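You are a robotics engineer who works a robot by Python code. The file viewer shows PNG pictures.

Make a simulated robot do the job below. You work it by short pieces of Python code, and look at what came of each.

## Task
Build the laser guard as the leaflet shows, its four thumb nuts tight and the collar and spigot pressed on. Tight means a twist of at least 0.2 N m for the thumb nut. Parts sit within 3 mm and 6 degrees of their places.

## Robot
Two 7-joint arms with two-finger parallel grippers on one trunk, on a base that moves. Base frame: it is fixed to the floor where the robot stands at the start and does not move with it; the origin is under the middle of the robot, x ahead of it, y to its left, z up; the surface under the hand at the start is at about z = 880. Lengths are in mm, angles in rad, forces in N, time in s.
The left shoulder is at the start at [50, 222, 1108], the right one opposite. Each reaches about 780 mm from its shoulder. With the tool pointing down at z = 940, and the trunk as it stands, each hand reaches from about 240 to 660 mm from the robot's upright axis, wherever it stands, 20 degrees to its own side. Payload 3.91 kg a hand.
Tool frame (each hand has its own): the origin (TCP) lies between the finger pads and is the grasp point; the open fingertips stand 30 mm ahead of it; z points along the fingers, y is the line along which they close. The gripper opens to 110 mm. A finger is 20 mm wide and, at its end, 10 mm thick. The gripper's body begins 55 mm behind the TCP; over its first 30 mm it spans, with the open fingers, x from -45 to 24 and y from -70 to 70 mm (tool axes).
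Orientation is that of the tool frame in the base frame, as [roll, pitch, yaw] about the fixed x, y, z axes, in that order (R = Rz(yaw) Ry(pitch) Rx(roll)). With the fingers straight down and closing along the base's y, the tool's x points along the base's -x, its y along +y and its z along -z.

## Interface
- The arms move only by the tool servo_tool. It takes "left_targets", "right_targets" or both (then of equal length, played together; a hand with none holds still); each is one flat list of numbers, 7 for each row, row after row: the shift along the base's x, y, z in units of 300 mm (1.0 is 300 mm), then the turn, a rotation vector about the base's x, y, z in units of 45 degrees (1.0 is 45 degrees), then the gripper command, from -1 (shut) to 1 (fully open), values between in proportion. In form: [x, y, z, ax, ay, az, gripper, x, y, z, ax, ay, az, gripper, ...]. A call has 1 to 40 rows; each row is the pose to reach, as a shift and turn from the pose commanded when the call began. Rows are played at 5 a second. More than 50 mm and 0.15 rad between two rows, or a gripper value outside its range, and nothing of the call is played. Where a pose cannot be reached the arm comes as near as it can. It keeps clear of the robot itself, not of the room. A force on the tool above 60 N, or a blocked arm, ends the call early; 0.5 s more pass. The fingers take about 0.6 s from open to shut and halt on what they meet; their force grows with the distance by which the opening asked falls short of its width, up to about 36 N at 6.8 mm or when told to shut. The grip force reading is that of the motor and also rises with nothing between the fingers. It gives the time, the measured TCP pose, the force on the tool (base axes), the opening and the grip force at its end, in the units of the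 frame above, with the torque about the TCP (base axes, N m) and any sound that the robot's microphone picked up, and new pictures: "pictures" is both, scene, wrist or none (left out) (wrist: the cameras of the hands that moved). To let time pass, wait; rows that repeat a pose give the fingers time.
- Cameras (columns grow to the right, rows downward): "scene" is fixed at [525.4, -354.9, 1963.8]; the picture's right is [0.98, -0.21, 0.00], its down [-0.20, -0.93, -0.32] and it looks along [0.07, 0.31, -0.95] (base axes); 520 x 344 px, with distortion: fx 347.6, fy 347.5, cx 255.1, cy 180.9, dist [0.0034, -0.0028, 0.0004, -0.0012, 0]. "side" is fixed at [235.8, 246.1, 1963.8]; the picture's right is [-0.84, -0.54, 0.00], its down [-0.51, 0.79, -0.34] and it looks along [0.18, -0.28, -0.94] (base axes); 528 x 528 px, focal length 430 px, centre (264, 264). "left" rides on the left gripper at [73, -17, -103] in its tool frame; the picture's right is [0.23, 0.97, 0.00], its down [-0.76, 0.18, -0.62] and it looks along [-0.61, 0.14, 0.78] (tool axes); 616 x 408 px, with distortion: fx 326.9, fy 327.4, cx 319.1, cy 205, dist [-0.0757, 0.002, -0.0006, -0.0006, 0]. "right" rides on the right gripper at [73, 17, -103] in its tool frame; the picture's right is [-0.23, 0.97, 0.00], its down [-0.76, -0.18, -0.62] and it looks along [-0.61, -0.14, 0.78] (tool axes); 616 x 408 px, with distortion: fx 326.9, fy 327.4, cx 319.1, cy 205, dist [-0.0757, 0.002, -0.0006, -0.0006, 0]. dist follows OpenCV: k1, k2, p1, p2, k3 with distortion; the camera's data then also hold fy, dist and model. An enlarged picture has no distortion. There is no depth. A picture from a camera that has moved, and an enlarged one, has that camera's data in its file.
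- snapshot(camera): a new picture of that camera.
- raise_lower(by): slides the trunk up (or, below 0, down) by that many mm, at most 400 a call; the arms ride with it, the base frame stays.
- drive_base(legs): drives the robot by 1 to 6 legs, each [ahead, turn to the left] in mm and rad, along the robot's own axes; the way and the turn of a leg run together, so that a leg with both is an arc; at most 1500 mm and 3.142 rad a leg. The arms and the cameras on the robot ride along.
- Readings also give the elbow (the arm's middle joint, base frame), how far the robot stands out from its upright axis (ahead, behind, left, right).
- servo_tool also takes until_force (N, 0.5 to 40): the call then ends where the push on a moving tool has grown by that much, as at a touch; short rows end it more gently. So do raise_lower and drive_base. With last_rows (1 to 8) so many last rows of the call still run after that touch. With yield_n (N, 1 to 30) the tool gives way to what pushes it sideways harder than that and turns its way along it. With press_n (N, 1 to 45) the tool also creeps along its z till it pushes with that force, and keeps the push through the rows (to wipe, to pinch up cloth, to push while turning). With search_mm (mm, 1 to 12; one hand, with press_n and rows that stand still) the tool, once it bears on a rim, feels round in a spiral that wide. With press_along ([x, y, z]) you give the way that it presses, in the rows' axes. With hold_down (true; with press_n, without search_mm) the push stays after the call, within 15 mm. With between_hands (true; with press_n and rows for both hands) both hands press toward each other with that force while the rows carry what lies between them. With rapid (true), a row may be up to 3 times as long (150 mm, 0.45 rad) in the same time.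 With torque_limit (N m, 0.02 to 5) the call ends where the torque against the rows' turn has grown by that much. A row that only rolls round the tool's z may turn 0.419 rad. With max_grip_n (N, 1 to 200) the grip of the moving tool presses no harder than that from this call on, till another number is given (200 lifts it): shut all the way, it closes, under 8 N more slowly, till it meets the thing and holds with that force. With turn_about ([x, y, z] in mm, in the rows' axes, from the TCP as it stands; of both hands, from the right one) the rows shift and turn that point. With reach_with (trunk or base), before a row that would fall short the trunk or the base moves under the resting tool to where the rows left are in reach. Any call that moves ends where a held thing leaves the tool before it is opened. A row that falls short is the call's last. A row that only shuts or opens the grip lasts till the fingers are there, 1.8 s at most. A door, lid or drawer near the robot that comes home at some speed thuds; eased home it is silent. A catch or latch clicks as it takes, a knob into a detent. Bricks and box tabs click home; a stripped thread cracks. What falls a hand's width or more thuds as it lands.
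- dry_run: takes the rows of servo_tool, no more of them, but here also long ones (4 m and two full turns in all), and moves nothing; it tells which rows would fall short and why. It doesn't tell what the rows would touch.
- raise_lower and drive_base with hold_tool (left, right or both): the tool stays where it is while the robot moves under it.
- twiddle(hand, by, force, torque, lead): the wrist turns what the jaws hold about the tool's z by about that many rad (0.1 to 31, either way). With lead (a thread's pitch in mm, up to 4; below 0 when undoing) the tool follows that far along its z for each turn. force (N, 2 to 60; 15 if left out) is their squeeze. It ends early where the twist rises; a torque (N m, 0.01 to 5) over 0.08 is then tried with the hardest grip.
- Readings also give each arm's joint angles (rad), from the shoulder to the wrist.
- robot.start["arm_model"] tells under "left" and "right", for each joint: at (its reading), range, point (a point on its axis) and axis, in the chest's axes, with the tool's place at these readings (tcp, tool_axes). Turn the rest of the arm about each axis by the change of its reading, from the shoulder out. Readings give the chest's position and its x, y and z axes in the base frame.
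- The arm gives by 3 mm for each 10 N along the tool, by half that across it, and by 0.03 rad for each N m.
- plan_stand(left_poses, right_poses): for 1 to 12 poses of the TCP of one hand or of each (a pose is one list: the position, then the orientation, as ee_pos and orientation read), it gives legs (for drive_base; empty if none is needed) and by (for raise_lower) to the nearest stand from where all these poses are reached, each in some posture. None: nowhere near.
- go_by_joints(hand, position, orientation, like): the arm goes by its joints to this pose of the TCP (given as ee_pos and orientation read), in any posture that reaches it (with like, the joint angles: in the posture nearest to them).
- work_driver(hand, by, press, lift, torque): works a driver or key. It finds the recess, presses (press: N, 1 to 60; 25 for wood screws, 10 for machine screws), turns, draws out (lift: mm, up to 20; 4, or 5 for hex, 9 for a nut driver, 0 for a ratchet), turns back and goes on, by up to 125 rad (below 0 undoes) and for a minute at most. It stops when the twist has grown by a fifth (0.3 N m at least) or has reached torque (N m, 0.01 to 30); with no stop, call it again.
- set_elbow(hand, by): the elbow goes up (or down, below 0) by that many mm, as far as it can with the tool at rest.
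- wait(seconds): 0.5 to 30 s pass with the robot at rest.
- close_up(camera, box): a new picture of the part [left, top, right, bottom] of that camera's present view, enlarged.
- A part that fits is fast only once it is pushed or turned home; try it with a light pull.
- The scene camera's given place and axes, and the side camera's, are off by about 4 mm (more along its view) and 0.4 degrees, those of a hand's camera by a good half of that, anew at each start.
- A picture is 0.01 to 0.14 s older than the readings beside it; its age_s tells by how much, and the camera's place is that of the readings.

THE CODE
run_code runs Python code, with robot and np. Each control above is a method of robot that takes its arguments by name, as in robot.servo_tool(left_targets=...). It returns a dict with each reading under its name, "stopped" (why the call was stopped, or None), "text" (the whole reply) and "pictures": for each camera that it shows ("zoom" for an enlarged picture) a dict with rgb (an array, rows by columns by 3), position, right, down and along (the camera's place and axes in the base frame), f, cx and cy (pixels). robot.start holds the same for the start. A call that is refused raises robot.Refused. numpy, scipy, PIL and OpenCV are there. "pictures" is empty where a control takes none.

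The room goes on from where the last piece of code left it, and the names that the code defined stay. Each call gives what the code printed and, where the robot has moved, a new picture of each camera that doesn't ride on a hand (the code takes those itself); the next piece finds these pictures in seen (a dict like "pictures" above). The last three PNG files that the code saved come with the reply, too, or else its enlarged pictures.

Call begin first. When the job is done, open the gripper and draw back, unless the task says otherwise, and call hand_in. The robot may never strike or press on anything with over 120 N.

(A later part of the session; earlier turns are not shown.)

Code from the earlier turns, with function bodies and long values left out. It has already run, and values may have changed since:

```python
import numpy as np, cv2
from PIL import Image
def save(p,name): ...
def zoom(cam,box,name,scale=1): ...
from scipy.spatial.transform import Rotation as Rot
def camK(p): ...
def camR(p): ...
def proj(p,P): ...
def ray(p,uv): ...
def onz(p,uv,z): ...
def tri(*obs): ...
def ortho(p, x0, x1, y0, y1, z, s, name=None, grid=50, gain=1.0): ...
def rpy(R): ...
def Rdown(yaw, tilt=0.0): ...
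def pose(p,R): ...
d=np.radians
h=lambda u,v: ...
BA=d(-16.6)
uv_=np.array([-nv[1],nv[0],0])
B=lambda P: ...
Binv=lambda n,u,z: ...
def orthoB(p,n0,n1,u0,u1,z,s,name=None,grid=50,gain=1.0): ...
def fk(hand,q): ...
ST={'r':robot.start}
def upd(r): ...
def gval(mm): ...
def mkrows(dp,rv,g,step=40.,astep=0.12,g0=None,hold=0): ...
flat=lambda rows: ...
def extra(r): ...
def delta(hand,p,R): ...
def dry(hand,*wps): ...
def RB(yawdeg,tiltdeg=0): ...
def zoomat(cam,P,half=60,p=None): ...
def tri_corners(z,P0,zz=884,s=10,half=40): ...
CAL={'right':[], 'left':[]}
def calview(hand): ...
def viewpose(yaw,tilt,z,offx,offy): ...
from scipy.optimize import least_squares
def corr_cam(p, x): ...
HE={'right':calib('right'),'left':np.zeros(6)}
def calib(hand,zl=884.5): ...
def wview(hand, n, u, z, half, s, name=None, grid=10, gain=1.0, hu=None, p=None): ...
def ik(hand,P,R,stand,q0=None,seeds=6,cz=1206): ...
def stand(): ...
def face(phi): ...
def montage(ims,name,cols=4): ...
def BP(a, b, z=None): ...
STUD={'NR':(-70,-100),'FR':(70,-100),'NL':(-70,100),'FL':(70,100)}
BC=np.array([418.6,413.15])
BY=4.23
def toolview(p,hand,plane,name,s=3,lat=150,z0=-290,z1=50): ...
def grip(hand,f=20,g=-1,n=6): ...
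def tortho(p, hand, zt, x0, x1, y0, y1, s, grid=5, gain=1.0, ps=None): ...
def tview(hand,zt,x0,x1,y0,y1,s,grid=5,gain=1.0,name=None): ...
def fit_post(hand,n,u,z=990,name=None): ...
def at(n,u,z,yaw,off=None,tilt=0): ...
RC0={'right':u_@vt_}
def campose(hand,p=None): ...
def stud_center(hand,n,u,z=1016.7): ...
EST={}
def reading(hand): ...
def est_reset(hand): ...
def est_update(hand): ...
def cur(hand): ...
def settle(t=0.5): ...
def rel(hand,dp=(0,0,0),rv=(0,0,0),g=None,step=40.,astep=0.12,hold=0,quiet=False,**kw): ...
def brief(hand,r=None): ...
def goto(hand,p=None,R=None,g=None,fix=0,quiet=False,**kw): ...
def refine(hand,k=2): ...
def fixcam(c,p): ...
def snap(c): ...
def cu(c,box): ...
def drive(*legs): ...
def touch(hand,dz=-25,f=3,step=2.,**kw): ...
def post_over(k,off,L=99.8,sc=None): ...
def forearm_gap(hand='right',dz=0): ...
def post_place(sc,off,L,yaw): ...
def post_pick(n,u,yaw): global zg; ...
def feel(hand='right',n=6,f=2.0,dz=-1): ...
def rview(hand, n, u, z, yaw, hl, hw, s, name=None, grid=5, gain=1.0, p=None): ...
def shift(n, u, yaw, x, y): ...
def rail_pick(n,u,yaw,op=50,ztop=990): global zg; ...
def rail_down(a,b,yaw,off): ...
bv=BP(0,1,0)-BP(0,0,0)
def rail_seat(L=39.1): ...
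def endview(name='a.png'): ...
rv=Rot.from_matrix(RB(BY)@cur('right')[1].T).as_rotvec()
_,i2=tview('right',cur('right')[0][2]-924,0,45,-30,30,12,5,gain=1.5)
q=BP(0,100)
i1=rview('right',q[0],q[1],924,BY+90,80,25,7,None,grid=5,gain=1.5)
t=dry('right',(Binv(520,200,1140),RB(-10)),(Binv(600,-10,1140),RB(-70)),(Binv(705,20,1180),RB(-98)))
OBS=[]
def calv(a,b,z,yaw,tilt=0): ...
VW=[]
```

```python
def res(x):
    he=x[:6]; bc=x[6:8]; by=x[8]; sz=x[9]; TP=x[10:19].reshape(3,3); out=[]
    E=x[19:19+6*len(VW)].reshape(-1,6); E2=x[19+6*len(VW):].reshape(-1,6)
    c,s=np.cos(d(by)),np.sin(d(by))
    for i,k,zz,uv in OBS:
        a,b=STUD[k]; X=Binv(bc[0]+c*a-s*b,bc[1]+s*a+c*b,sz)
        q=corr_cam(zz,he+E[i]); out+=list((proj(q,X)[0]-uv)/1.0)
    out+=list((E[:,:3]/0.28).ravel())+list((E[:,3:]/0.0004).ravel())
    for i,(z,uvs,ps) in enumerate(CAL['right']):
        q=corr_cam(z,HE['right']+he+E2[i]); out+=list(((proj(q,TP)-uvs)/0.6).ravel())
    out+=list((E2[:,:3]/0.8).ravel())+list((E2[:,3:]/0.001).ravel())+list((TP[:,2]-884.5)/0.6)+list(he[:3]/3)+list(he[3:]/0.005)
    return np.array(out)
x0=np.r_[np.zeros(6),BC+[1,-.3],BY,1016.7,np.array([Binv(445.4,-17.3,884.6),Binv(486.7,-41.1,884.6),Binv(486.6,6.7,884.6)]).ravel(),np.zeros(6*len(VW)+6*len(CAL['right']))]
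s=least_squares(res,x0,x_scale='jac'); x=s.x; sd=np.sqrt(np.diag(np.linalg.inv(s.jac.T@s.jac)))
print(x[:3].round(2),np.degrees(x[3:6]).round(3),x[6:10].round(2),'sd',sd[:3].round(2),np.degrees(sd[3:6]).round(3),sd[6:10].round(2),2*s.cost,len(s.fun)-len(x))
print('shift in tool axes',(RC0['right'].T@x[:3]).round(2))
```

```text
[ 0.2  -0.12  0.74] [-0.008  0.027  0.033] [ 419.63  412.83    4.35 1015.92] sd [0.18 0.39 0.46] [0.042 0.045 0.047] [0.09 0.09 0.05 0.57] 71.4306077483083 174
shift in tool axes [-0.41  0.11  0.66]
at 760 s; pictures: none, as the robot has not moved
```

```python
HE['right']=HE['right']+x[:6]; BC=x[6:8].copy(); BY=float(x[8]); ZS=1016.0
av=BP(1,0,0)-BP(0,0,0); bv=BP(0,1,0)-BP(0,0,0)
wps=[(Binv(480,300,1150),RB(-90)),(Binv(560,20,1150),RB(-130)),(Binv(640,-40,1150),RB(-190)),(Binv(760,-10,1190),RB(-190.1))]
t=dry('right',*wps,at(740.5,21,1190,-190.1),at(740.5,21,919,-190.1)); print(t)
if t.startswith('every'):
    rel('right',(0,0,80),quiet=True)
    for w in wps: goto('right',*w,quiet=True)
    brief('right'); p=snap('right'); save(p,'a.png')
    i1=rview('right',712,26,910,79.9,100,30,6,None,grid=5,p=p)
    Image.fromarray(i1).save('b.png'); pL=p
```

```text
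every row is in reach
right B [ 760.1  -10.2 1189.8] read [ 760.5  -10.1 1189.8] yaw 169.38 tilt 0.30 F [-0.17, 0.08, -0.05] T [0.0, 0.0, -0.02] open 109.7 gf 0.1
at 771 s; pictures: scene, side, a.png, b.png
```

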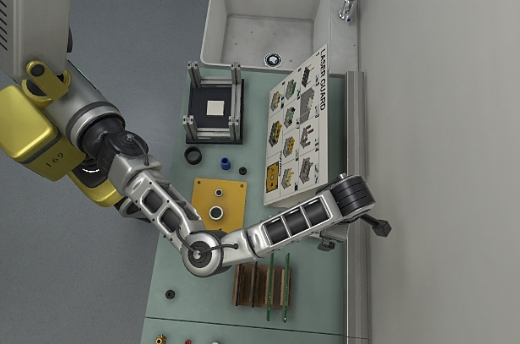

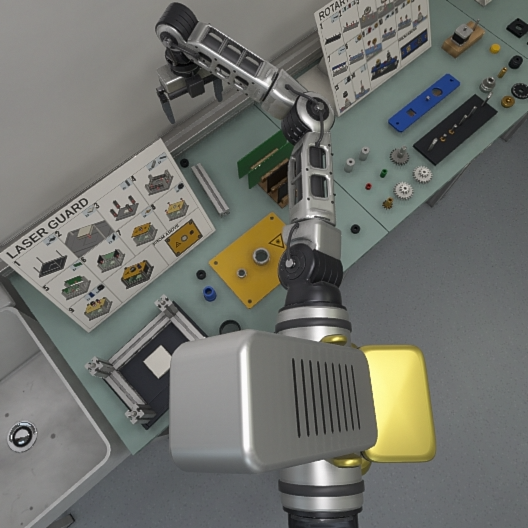

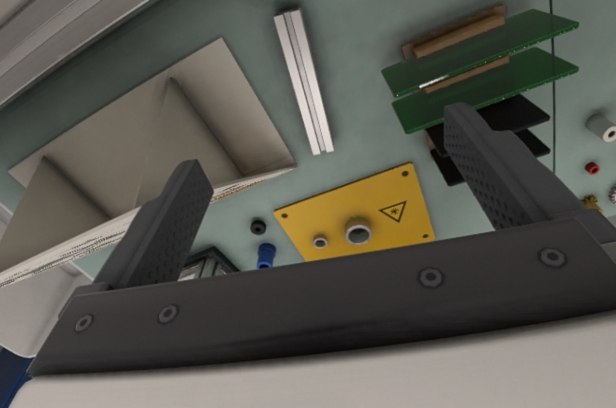

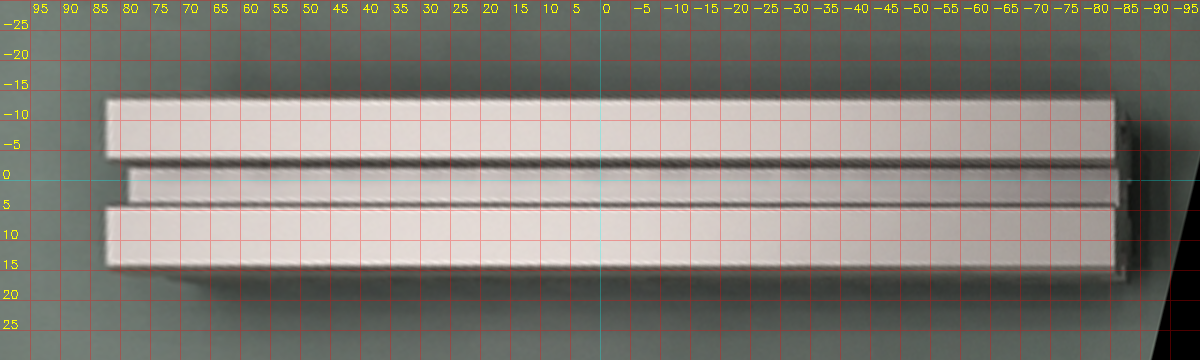

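```python
print(B(onz(pL,(222,38),883)),B(onz(pL,(297,164),883)))
ue=min(B(onz(pL,(222,38),883))[1],B(onz(pL,(297,164),883))[1])
n,u=742.2,20.0
print('clearance',ue-(u+56*np.cos(d(10))+28*np.sin(d(10))))
goto('right',*at(n,u-25,1130,-190.1),g=gval(48),quiet=True)
goto('right',*at(n,u-25,985,-190.1),step=15,fix=1)
print('elbow',B(np.array(ST['r']['right_elbow'])))
goto('right',*at(n,u-1.5,975,-190.1),step=4,fix=1,until_force=3)
save(snap('right'),'a.png'); zoom('side',[140,70,260,190],'b.png',1.5)
```

```text
[801.8  92.7 883. ] [615.7  87.6 883. ]
clearance 7.58861685664229
right B [742.2  -5.  985. ] read [742.3  -4.7 985.9] yaw 169.84 tilt 0.12 F [0.26, -0.12, -0.28] T [0.01, 0.01, -0.01] open 48.6 gf 0.1 
elbow [ 503.8 -125.9 1280.3]
right B [742.2  18.5 975. ] read [741.7  19.8 975. ] yaw 170.19 tilt 0.29 F [-0.13, 0.55, 0.0] T [0.0, -0.03, 0.01] open 48.6 gf 0.0
at 780 s; pictures: scene, side, a.png, b.png
```

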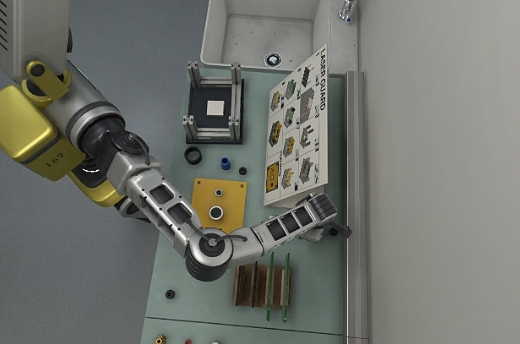

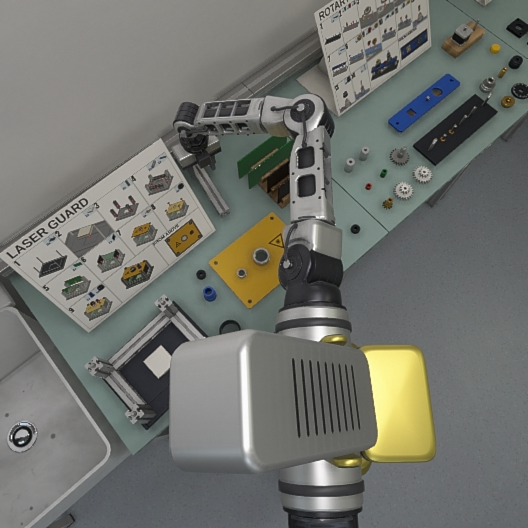

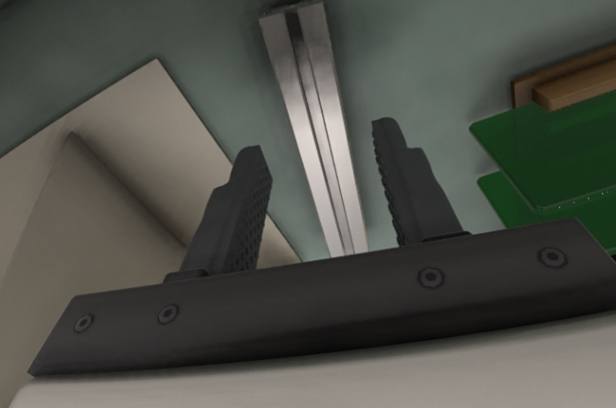

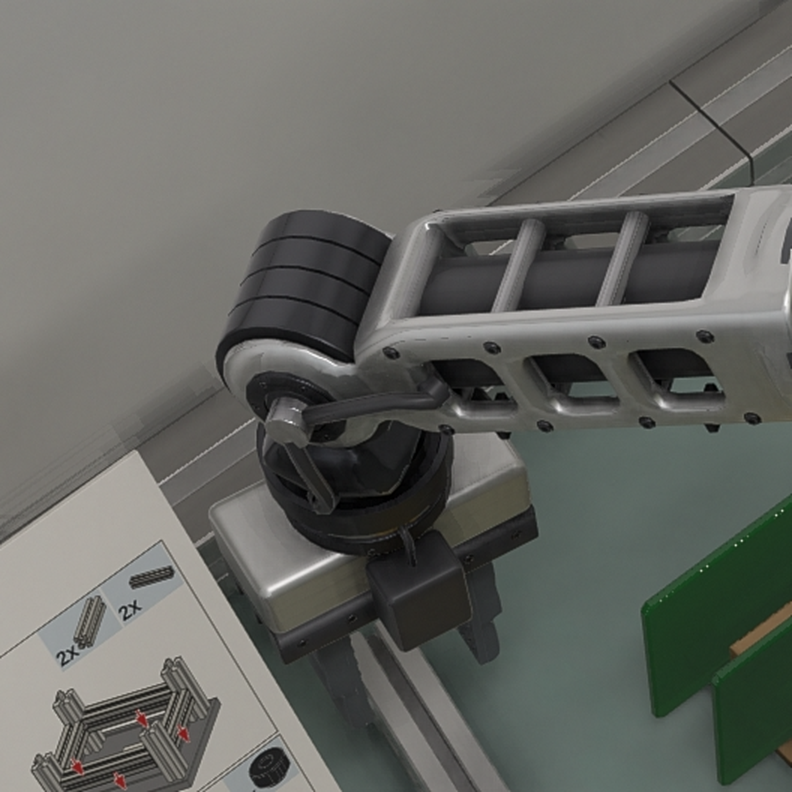

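```python
r=goto('right',*at(n,u-0.5,918,-190.1),until_force=3,step=4)
if not r['bad']:
    grip('right',36); zg=cur('right')[0][2]
    rel('right',(0,0,8),step=2,quiet=True); rel('right',(0,0,25),step=5,quiet=True)
    rel('right',-uv_*30+[0,0,10],step=8,quiet=True)
    rel('right',(0,0,110),step=20,quiet=True); settle(); brief('right')
    _,i1=tview('right',zg-910,-35,65,-25,25,7,5)
    _,i2=tview('right',zg-880,40,68,-22,22,14,5)
    montage([i1,i2],'a.png',2)
```

```text
right B [742.   19.9 917.9] read [741.7  20.9 917.7] yaw 170.19 tilt 0.29 F [-0.04, 0.03, 0.2] T [-0.03, 0.01, 0.0] open 48.6 gf 0.1 
right B [742.   19.9 917.9] read [742.9  20.4 918.6] yaw 169.79 tilt 0.23 F [0.1, -0.69, 0.32] T [-0.04, -0.12, 0.03] open 29.9 gf 36.4 
right B [ 742.4  -10.5 1070.5] read [ 743.3  -11.6 1070.3] yaw 169.96 tilt 0.07 F [0.1, 0.5, -2.26] T [-0.04, -0.12, -0.02] open 29.9 gf 35.7
at 792 s; pictures: scene, side, a.png
```

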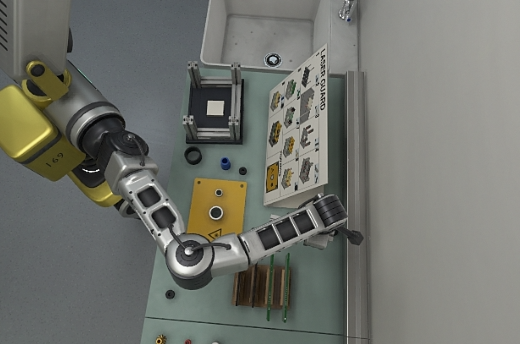

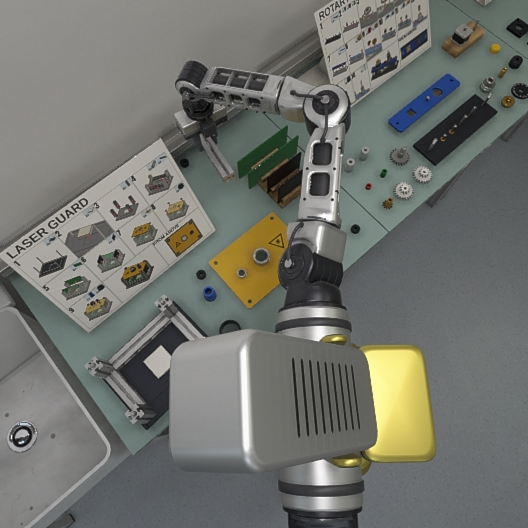

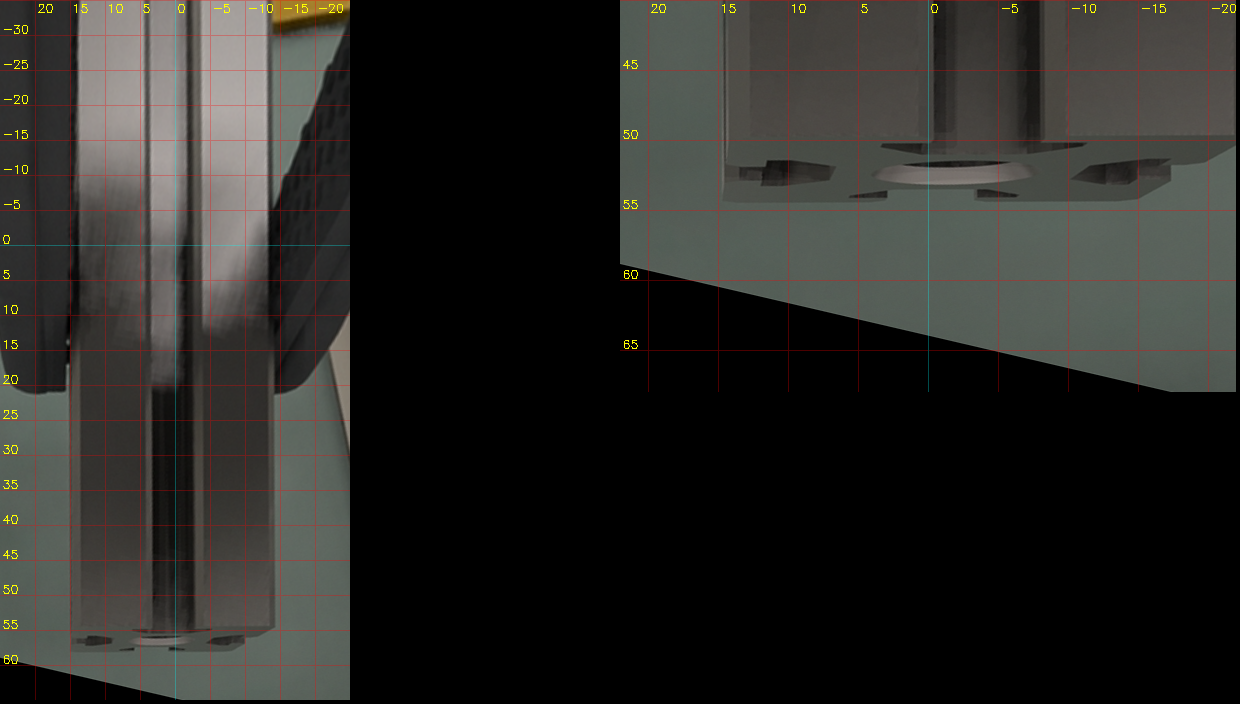

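```python
yaw=BY-90
wps=[(Binv(560,-30,1130),RB(-190)),(Binv(520,130,1130),RB(-140)),(Binv(440,330,1130),RB(-90)),(BP(-70,28,1100),RB(yaw))]
t=dry('right',*wps,(BP(-70,29,930),RB(yaw))); print(t)
if t.startswith('every'):
    for w in wps: goto('right',*w,quiet=True)
    goto('right',BP(-70,28,1047),RB(yaw),step=10,fix=1)
    endview()
```

```text
every row is in reach
right B [ 347.7  435.4 1047. ] read [ 347.4  435.2 1046.3] yaw -85.59 tilt 0.29 F [-0.06, -0.37, -2.88] T [0.1, -0.02, 0.0] open 29.9 gf 35.9
at 804 s; pictures: scene, side, a.png
```

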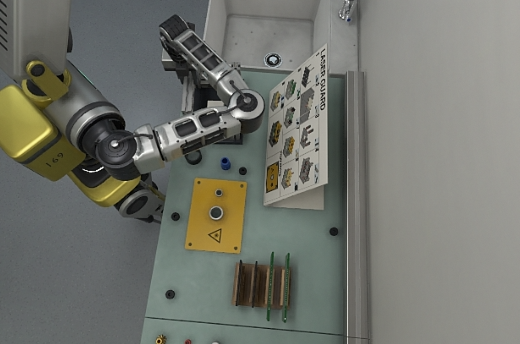

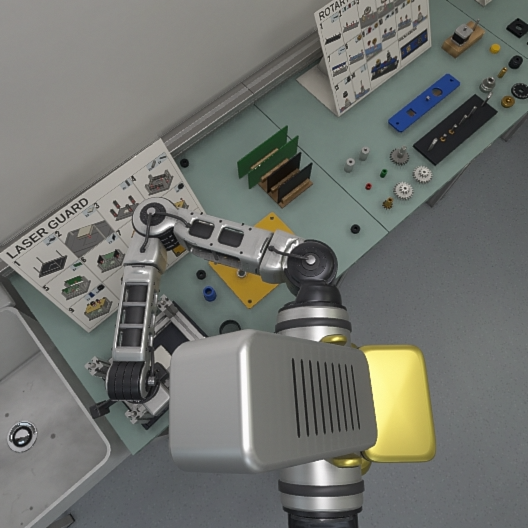

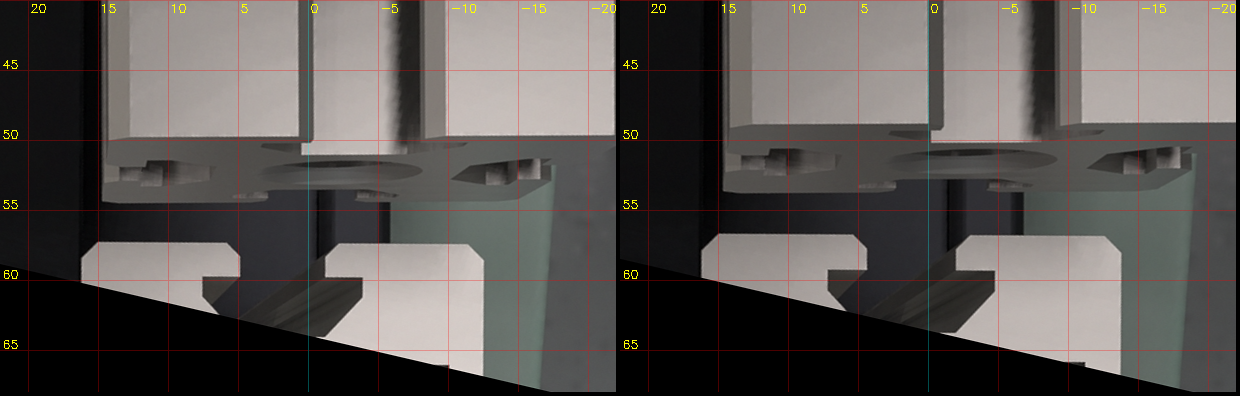

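```python
rel('right',av*0.9+bv*1.7,quiet=True,hold=1); settle()
r=rel('right',(0,0,-14),step=1.2,until_force=2.5,quiet=True); settle(); brief('right')
endview()
if not r['bad']:
    ok=rail_seat(zg-880)
    _,i1=tview('right',cur('right')[0][2]-900,0,45,-30,30,12,5,gain=2)
    _,i2=tview('right',cur('right')[0][2]-924,0,45,-30,30,12,5,gain=1.5)
    montage([i1,i2],'b.png',2)
```

```text
right B [ 348.2  437.2 1032.9] read [ 347.7  437.1 1032.4] yaw -85.59 tilt 0.24 F [0.16, 0.16, -2.54] T [0.06, -0.02, 0.01] open 29.9 gf 36.3 
right B [347.9 437.4 940.9] read [347.7 436.6 941.8] yaw -85.59 tilt 0.24 F [0.52, 0.1, -2.58] T [0.08, 0.03, 0.01] open 29.9 gf 35.9 
   >> stopped in row 5 (right hand): the force on the tool changed by as much as was asked; the commanded pose now lies on the row's line, as far along as the tool got
right B [348.  437.5 939. ] read [347.8 437.3 938.7] yaw -85.59 tilt 0.29 F [0.44, -0.33, -2.56] T [0.08, -0.01, -0.02] open 29.9 gf 35.5 
right B [348.  437.5 935. ] read [347.6 437.2 937.5] yaw -85.59 tilt 0.36 F [-0.02, 0.31, 2.53] T [-0.13, -0.03, 0.0] open 29.9 gf 35.9 
foot 897.1442714068827
at 820 s; pictures: scene, side, a.png, b.png
```

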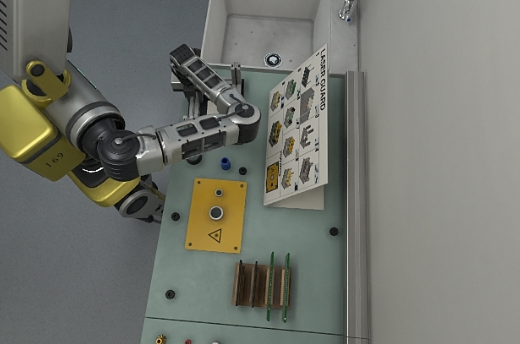

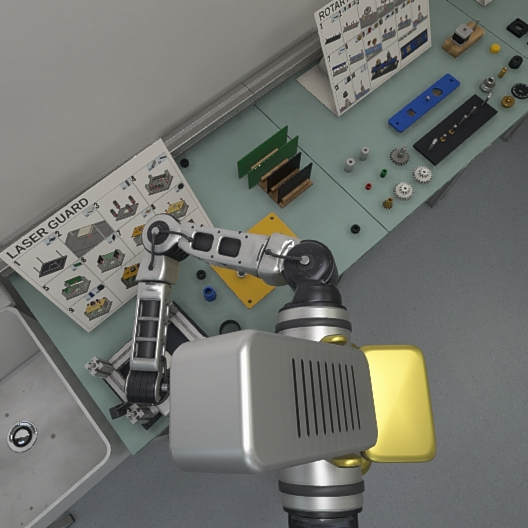

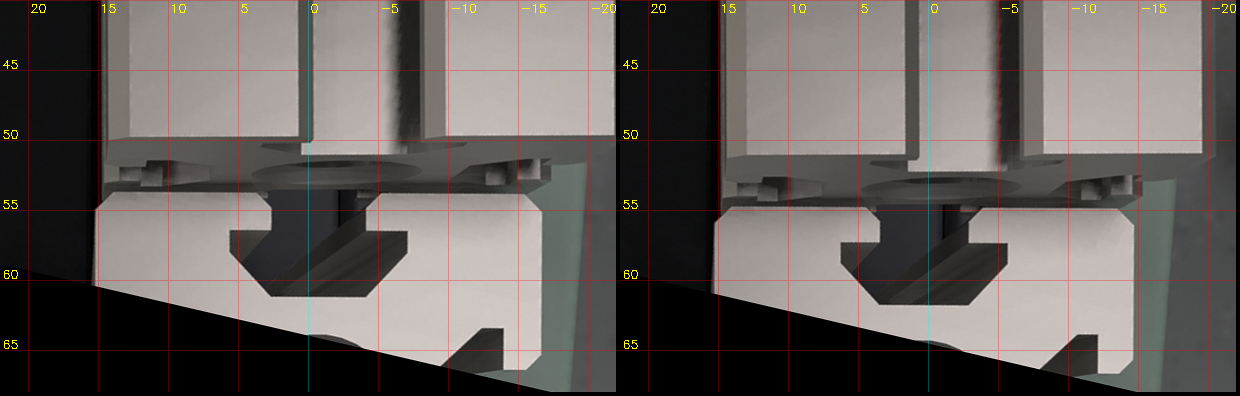

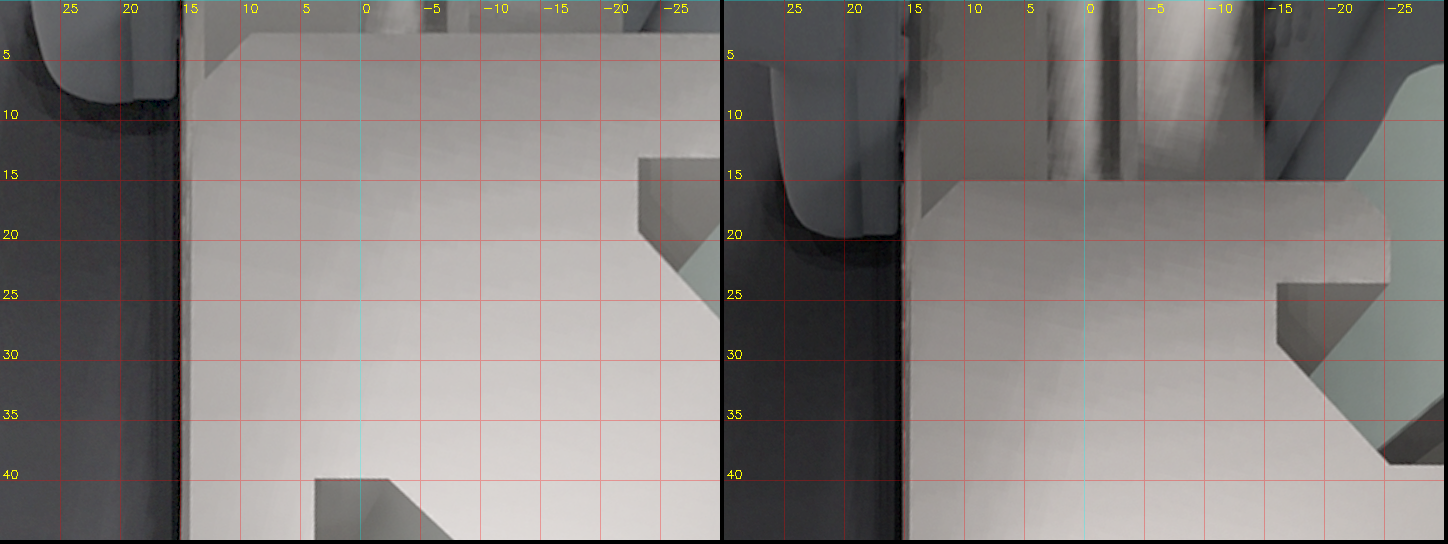

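```python
rel('right',(0,0,1),quiet=True,hold=1)
rel('right',g=gval(44),hold=3,quiet=True); rel('right',(0,0,30),step=10,quiet=True); rel('right',(0,0,130),quiet=True); settle()
goto('right',BP(10,0,1120),RB(BY-180),g=1); refine('right',2)
p=snap('right'); q=BP(-70,0); i1=rview('right',q[0],q[1],924,BY,110,25,6,None,grid=5,gain=1.5,p=p); print(B(p['position']))
goto('right',BP(-10,0,1120),RB(BY-90),quiet=True); goto('right',BP(-10,0,1120),RB(BY)); refine('right',2)
p=snap('right'); q=BP(70,0); i2=rview('right',q[0],q[1],924,BY,110,25,6,None,grid=5,gain=1.5,p=p); print(B(p['position']))
montage([i2,i1],'a.png',1); save(p,'b.png')
```

```text
right B [ 429.8  412.7 1119.9] read [ 430.7  411.5 1119.6] yaw 184.34 tilt 0.39 F [-0.34, -0.02, 0.31] T [0.0, 0.03, 0.01] open 109.8 gf 0.0 
[ 502.1  401.4 1218.2]
right B [ 409.7  412.  1120.2] read [ 410.7  411.8 1120.1] yaw 4.19 tilt 0.39 F [-0.09, -0.17, -0.19] T [0.0, 0.01, 0.0] open 109.8 gf 0.1 
[ 337.2  422.3 1218.4]
at 844 s; pictures: scene, side, a.png, b.png
```

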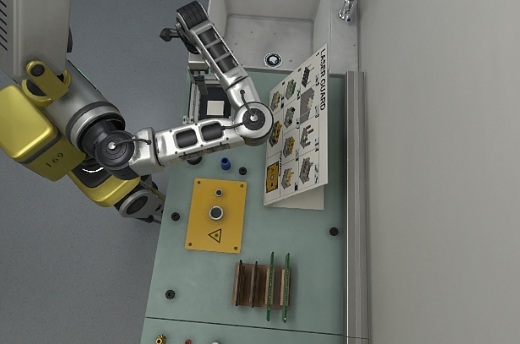

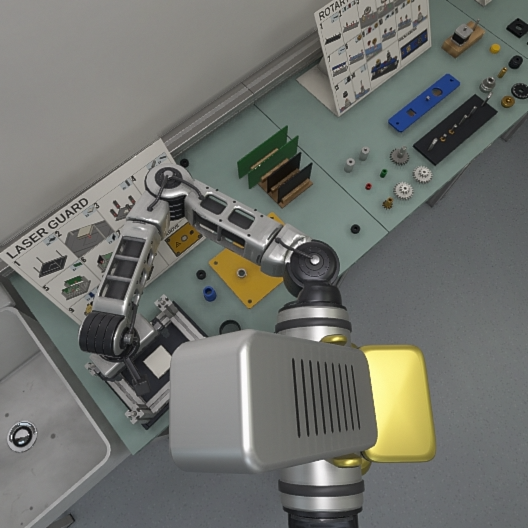

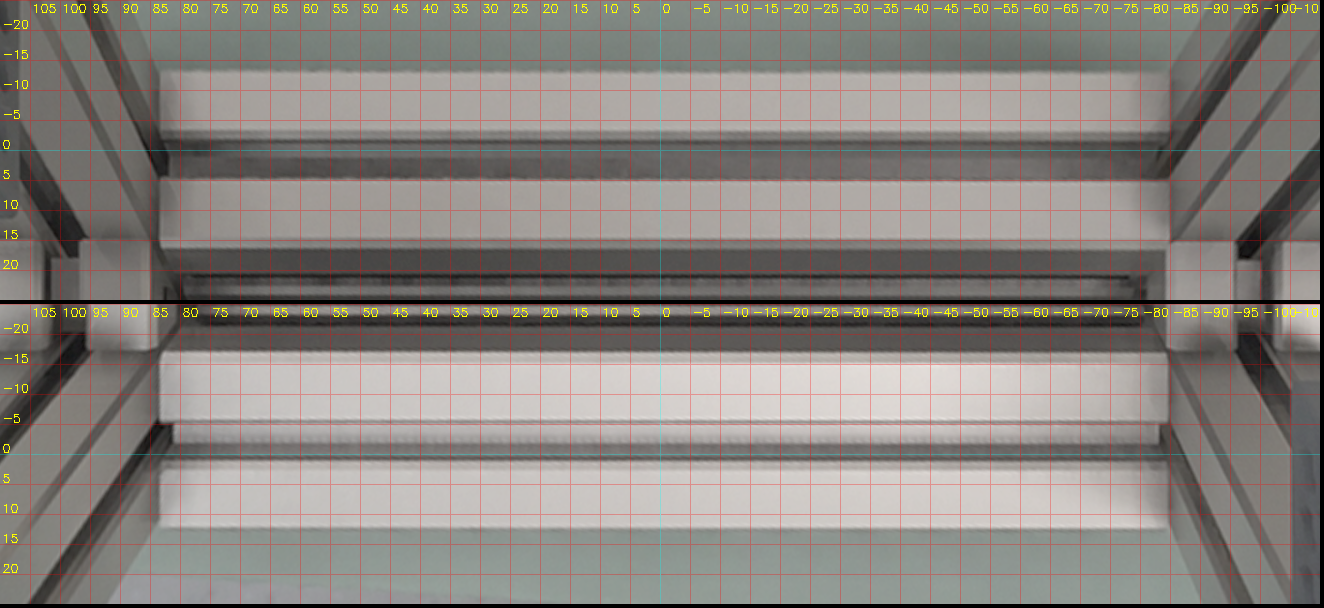

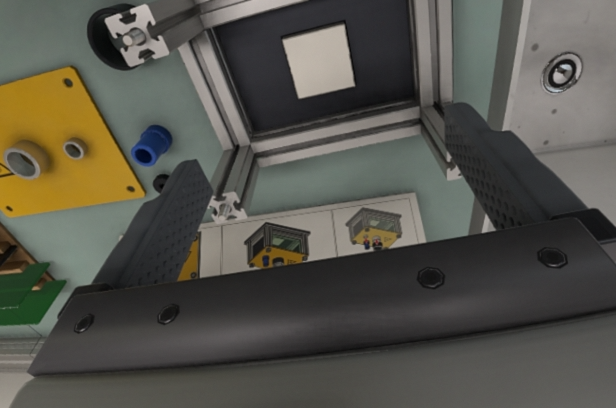

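```python
wps=[(Binv(500,200,1140),RB(-20)),(Binv(590,-100,1100),RB(-20)),(Binv(620,-150,1080),RB(-10))]
t=dry('right',*wps); print(t)
for w in wps: goto('right',*w,quiet=True)
refine('right',2); brief('right')
pP1=cu('right',[120,0,520,265]); save(pP1,'a.png')
goto('right',Binv(660,-100,1080),RB(-90)); refine('right',2)
pP2=cu('right',[120,0,520,265]); save(pP2,'b.png')
```

```text
every row is in reach
right B [ 619.9 -149.8 1079.7] read [ 620.3 -149.  1079.9] yaw -10.13 tilt 0.19 F [-0.07, -0.04, -0.12] T [-0.02, 0.0, 0.04] open 109.8 gf 0.0 
right B [ 660.1  -99.6 1080.4] read [ 660.9  -99.4 1080.7] yaw -89.95 tilt 0.11 F [0.0, 0.06, -0.09] T [-0.01, 0.01, 0.01] open 109.8 gf 0.2
at 862 s; pictures: scene, side, a.png, b.png
```

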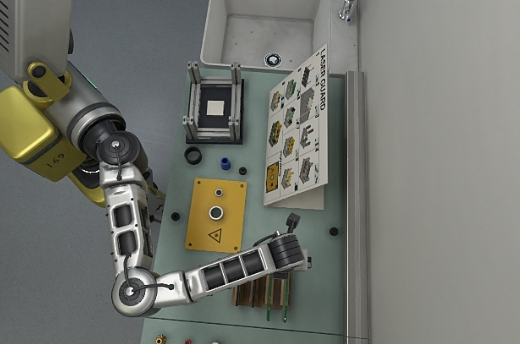

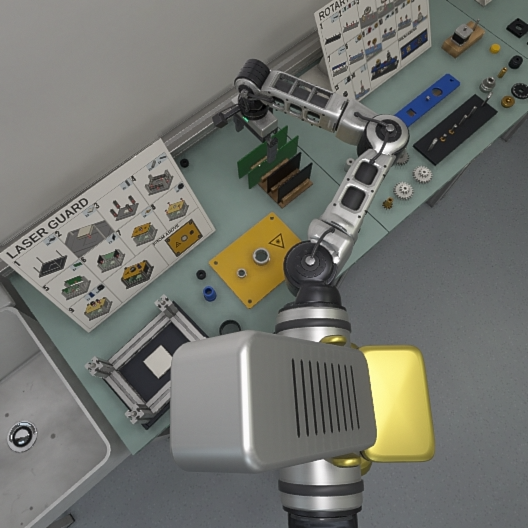

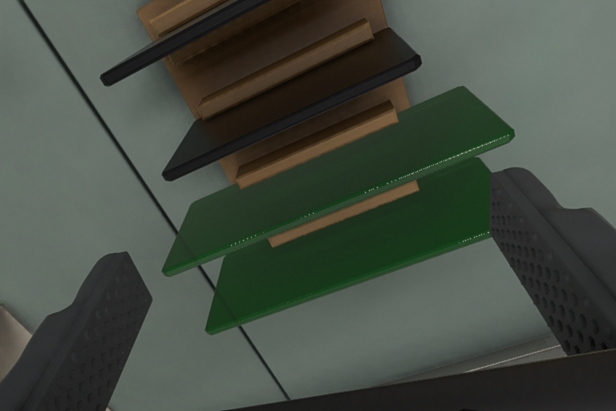

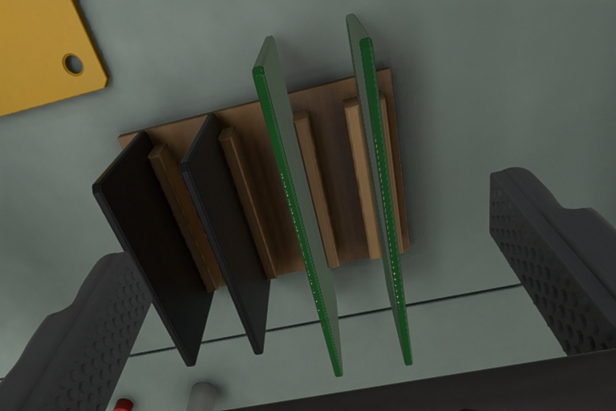

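```python
for nm,a,b in [('g1 +u',(512,134),(259,69)),('g1 -u',(166,273),(338,374)),('g2 -u',(209,331),(408,362)),('b2 +u',(417,62),(186,165)),('b2 -u',(168,176),(259,351)),('b1 -u',(107,80),(192,363))]:
    X,rs=tri((pP1,a),(pP2,b)); print(nm,B(X),np.round(rs,2))
print('g1 bottom +u',B(tri((pP1,(464,87)),(pP2,(271,37)))[0]))
zt=966
p=snap('right')
i1=rview('right',643,-140,zt,0,105,12,6,None,grid=5,gain=1.5,p=p); i2=rview('right',690,-140,zt,0,105,12,6,None,grid=5,gain=1.5,p=p)
montage([i2,i1],'a.png',1)
```

```text
g1 +u [648.4 -63.3 965.8] [0.32 0.32]
g1 -u [ 648.1 -241.3  967.8] [1.11 1.11]
g2 -u [ 692.1 -241.4  967. ] [1.01 1.01]
b2 +u [604.5 -94.1 965.3] [0.51 0.51]
b2 -u [ 604.5 -211.8  966.4] [0.69 0.69]
b1 -u [ 560.6 -212.5  965.8] [0.53 0.53]
g1 bottom +u [648.1 -62.7 882.8]
at 862 s; pictures: a.png
```

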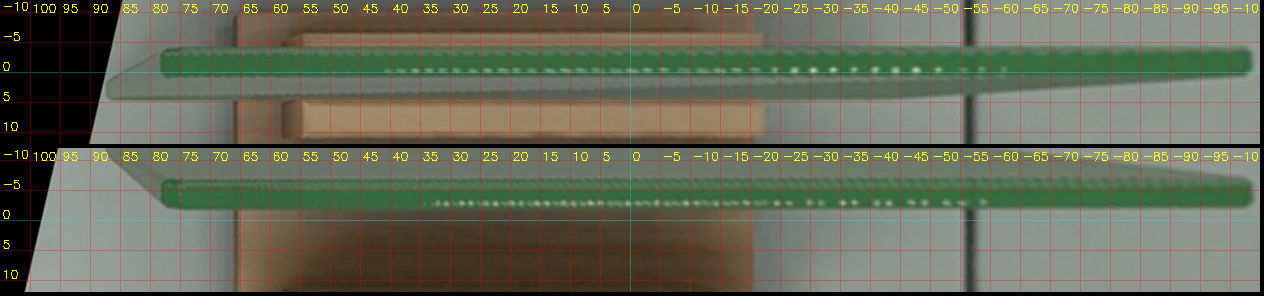

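```python
def panel_pick(n,u,yaw=-90):
    global zg
    goto('right',*at(n,u,1020,yaw),g=gval(26),fix=1,quiet=True); refine('right',1)
    goto('right',*at(n,u,1005,yaw),fix=1,quiet=True)
    r=goto('right',*at(n,u,964,yaw),step=4,until_force=3)
    if r['bad']: return False
    grip('right',30); zg=cur('right')[0][2]
    rel('right',(0,0,6),step=1.5,quiet=True); settle(); brief('right')
    if ST['r']['right_mean force'][2]<-3.5: return False
    rel('right',(0,0,24),step=4,quiet=True); rel('right',(0,0,110),step=20,quiet=True); settle(); brief('right')
    return True
def panelview(name='a.png'):
    _,i1=tview('right',zg-967,-20,65,-12,12,9,5,gain=1.5)
    _,i2=tview('right',zg-883,35,65,-20,20,14,5,gain=1.5)
    montage([i1,i2,snap('right')['rgb']],name,3)
print(dry('right',at(691.8,-117,1020,-90),at(691.8,-117,964,-90)))
if panel_pick(691.8,-117): panelview()
```

```text
every row is in reach
right B [ 691.8 -117.3  964.2] read [ 691.9 -118.4  964.6] yaw -89.95 tilt 0.07 F [-0.08, 0.11, -0.04] T [0.0, -0.02, 0.01] open 26.3 gf 0.1 
right B [ 691.8 -117.3  964.2] read [ 691.8 -118.4  964.7] yaw -90.23 tilt 0.19 F [-0.22, -0.05, 0.22] T [0.0, 0.01, 0.01] open 4.5 gf 36.6 
right B [ 691.7 -117.4  970.1] read [ 691.3 -118.5  970.1] yaw -90.35 tilt 0.15 F [-0.04, -0.3, -0.88] T [0.04, 0.03, -0.02] open 4.5 gf 36.6 
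right B [ 691.5 -117.3 1103.9] read [ 690.8 -118.  1103.9] yaw -90.35 tilt 0.15 F [-0.17, 0.1, -0.91] T [0.03, -0.02, -0.03] open 4.5 gf 36.0
at 878 s; pictures: scene, side, a.png
```

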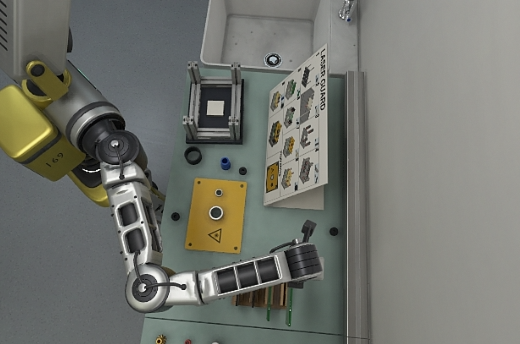

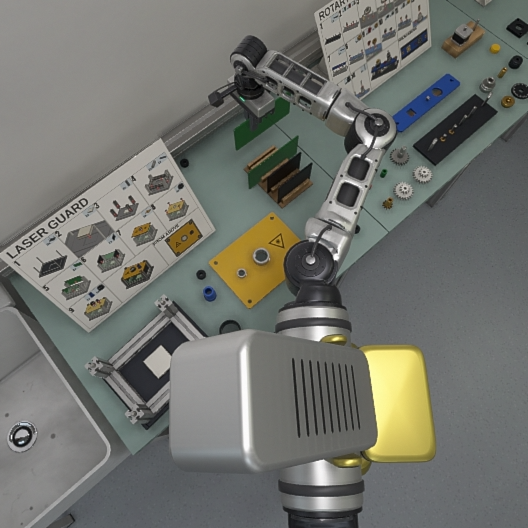

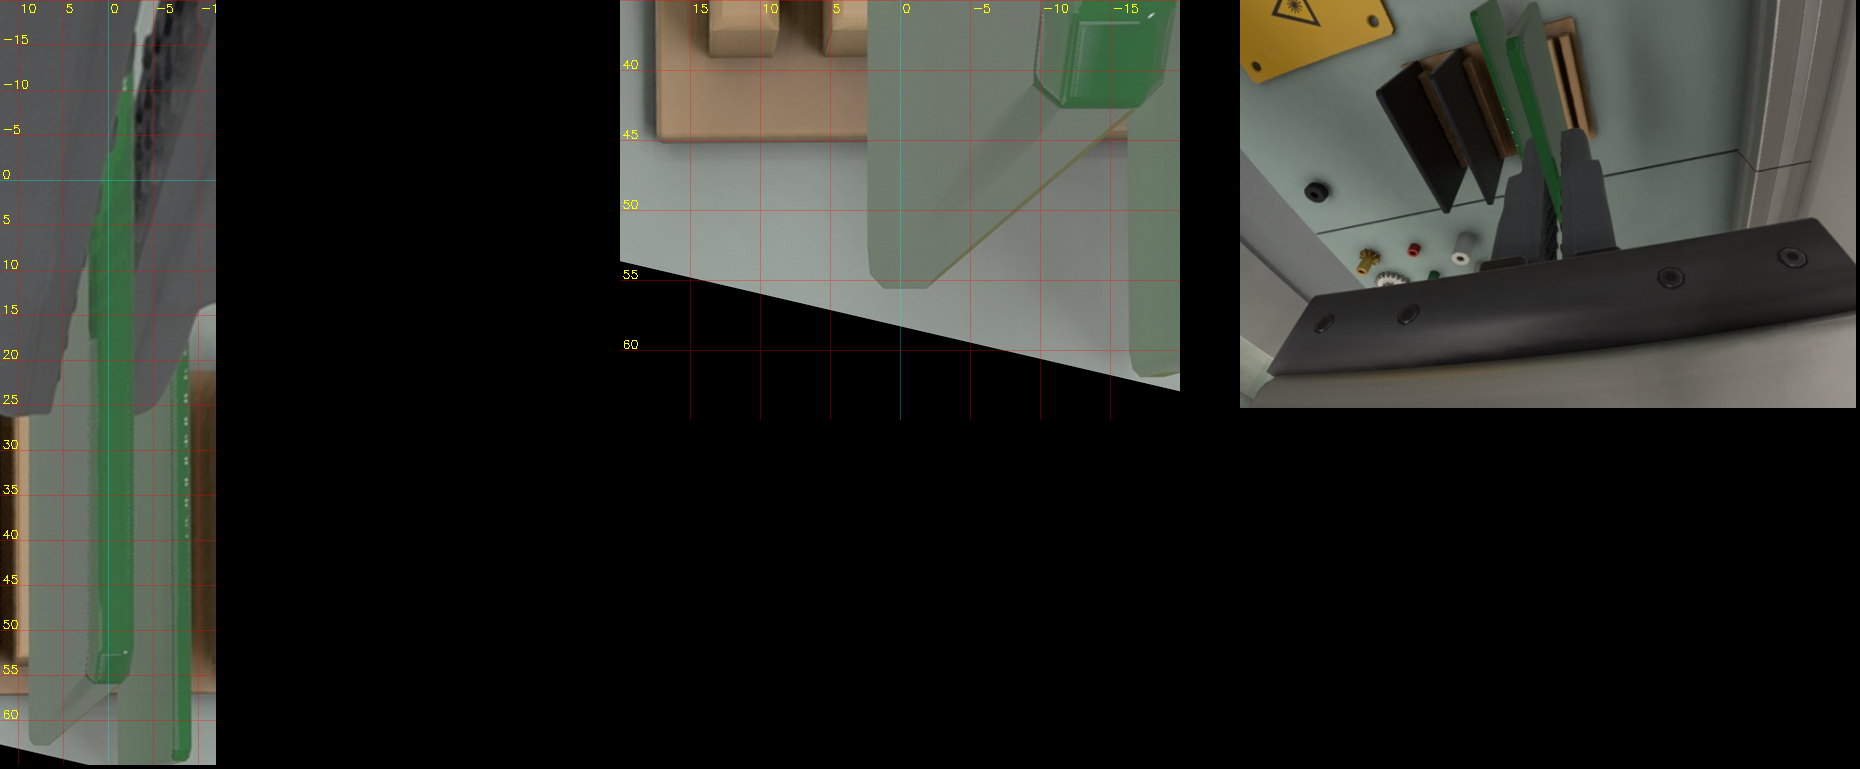

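```python
yaw=BY-90
wps=[(Binv(600,-70,1160),RB(-90)),(Binv(500,150,1160),RB(-90)),(BP(70,35,1150),RB(yaw))]
t=dry('right',*wps,(BP(70,35,995),RB(yaw))); print(t)
def slotview(name='a.png'):
    P,R=cur('right')
    _,i1=tview('right',zg-883,38,62,-18,18,18,2.5*2,gain=1.3)
    _,i2=tview('right',P[2]-1002.8,38,62,-18,18,18,5,gain=1.3)
    montage([i1,i2],name,2); print('err deg (a,b,z)',(Rot.from_euler('z',BA+d(BY)).as_matrix().T@np.degrees(Rot.from_matrix(R@RB(yaw).T).as_rotvec())).round(2))
if t.startswith('every'):
    for w in wps: goto('right',*w,quiet=True)
    goto('right',BP(70,35,1110),RB(yaw),step=10,fix=1,quiet=True)
    goto('right',BP(70,35,1088),RB(yaw),step=4,fix=2,until_force=2.5)
    slotview()
```

```text
every row is in reach
right B [ 486.8  453.  1088. ] read [ 487.1  452.6 1087.8] yaw -85.71 tilt 0.11 F [-0.34, -0.01, -1.38] T [0.05, -0.01, -0.01] open 4.5 gf 35.7 
err deg (a,b,z) [ 0.06  0.09 -0.05]
at 892 s; pictures: scene, side, a.png
```

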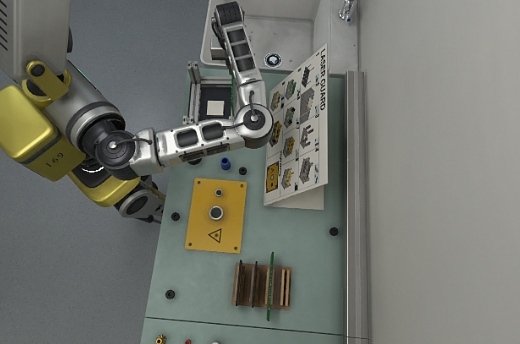

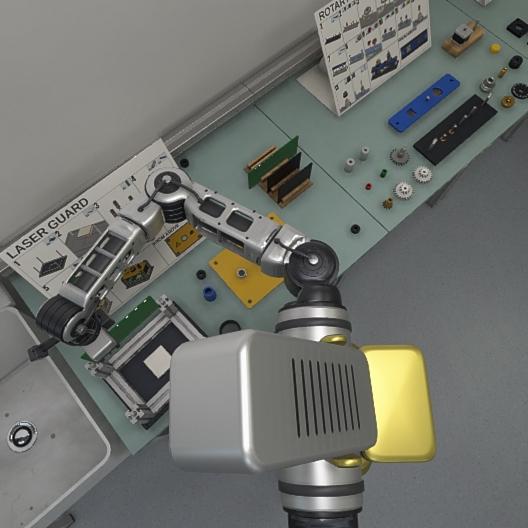

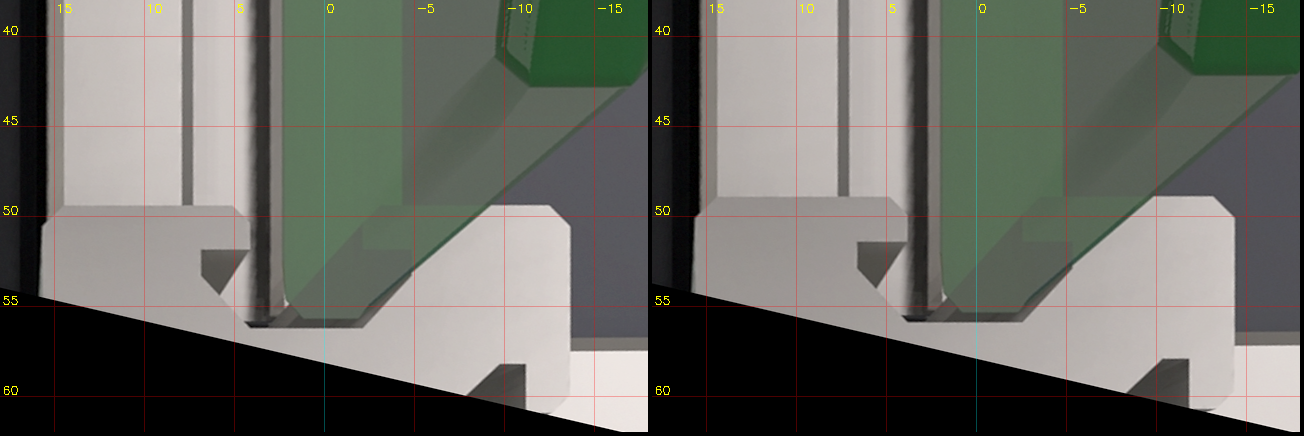

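```python
rel('right',av*0.85-bv*1.05,quiet=True,hold=1); settle()
r=rel('right',(0,0,-14),step=1.2,until_force=2.5,quiet=True); settle(); brief('right')
slotview()
def panel_seat():
    L=zg-883; dz=cur('right')[0][2]-L-929
    r=rel('right',(0,0,-dz),step=4,until_force=3,quiet=True); settle(); brief('right')
    if r['bad']: return False
    r=touch('right',-18,f=4,step=1.5); feel(); z=cur('right')[0][2]-L; print('foot',z,reading('right')[0][2]-L)
    return z<918.7
if not r['bad']:
    ok=panel_seat(); save(snap('right'),'b.png')
```

```text
right B [ 487.7  452.2 1074.1] read [ 488.3  452.9 1074.1] yaw -85.82 tilt 0.03 F [-0.19, -0.1, -0.75] T [0.03, -0.01, 0.02] open 4.5 gf 36.1 
err deg (a,b,z) [ 0.    0.03 -0.17]
right B [ 487.4  452.4 1010.2] read [ 485.8  452.8 1009.9] yaw -85.65 tilt 0.15 F [-0.06, 0.01, -1.21] T [0.02, -0.02, 0.01] open 4.5 gf 36.7 
   >> stopped in row 12 (right hand): the force on the tool changed by as much as was asked; the commanded pose now lies on the row's line, as far along as the tool got
right B [487.5 452.2 999.7] read [487.8 452.2 999.6] yaw -85.82 tilt 0.09 F [-0.21, -0.05, -0.92] T [0.06, 0.02, 0.04] open 4.5 gf 35.9 
right B [487.5 452.2 995.7] read [487.2 451.6 997.6] yaw -85.82 tilt 0.12 F [0.01, 0.16, 2.69] T [-0.06, 0.01, -0.01] open 4.5 gf 35.3 
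foot 914.5644829350192 916.4485175220443
at 909 s; pictures: scene, side, a.png, b.png
```

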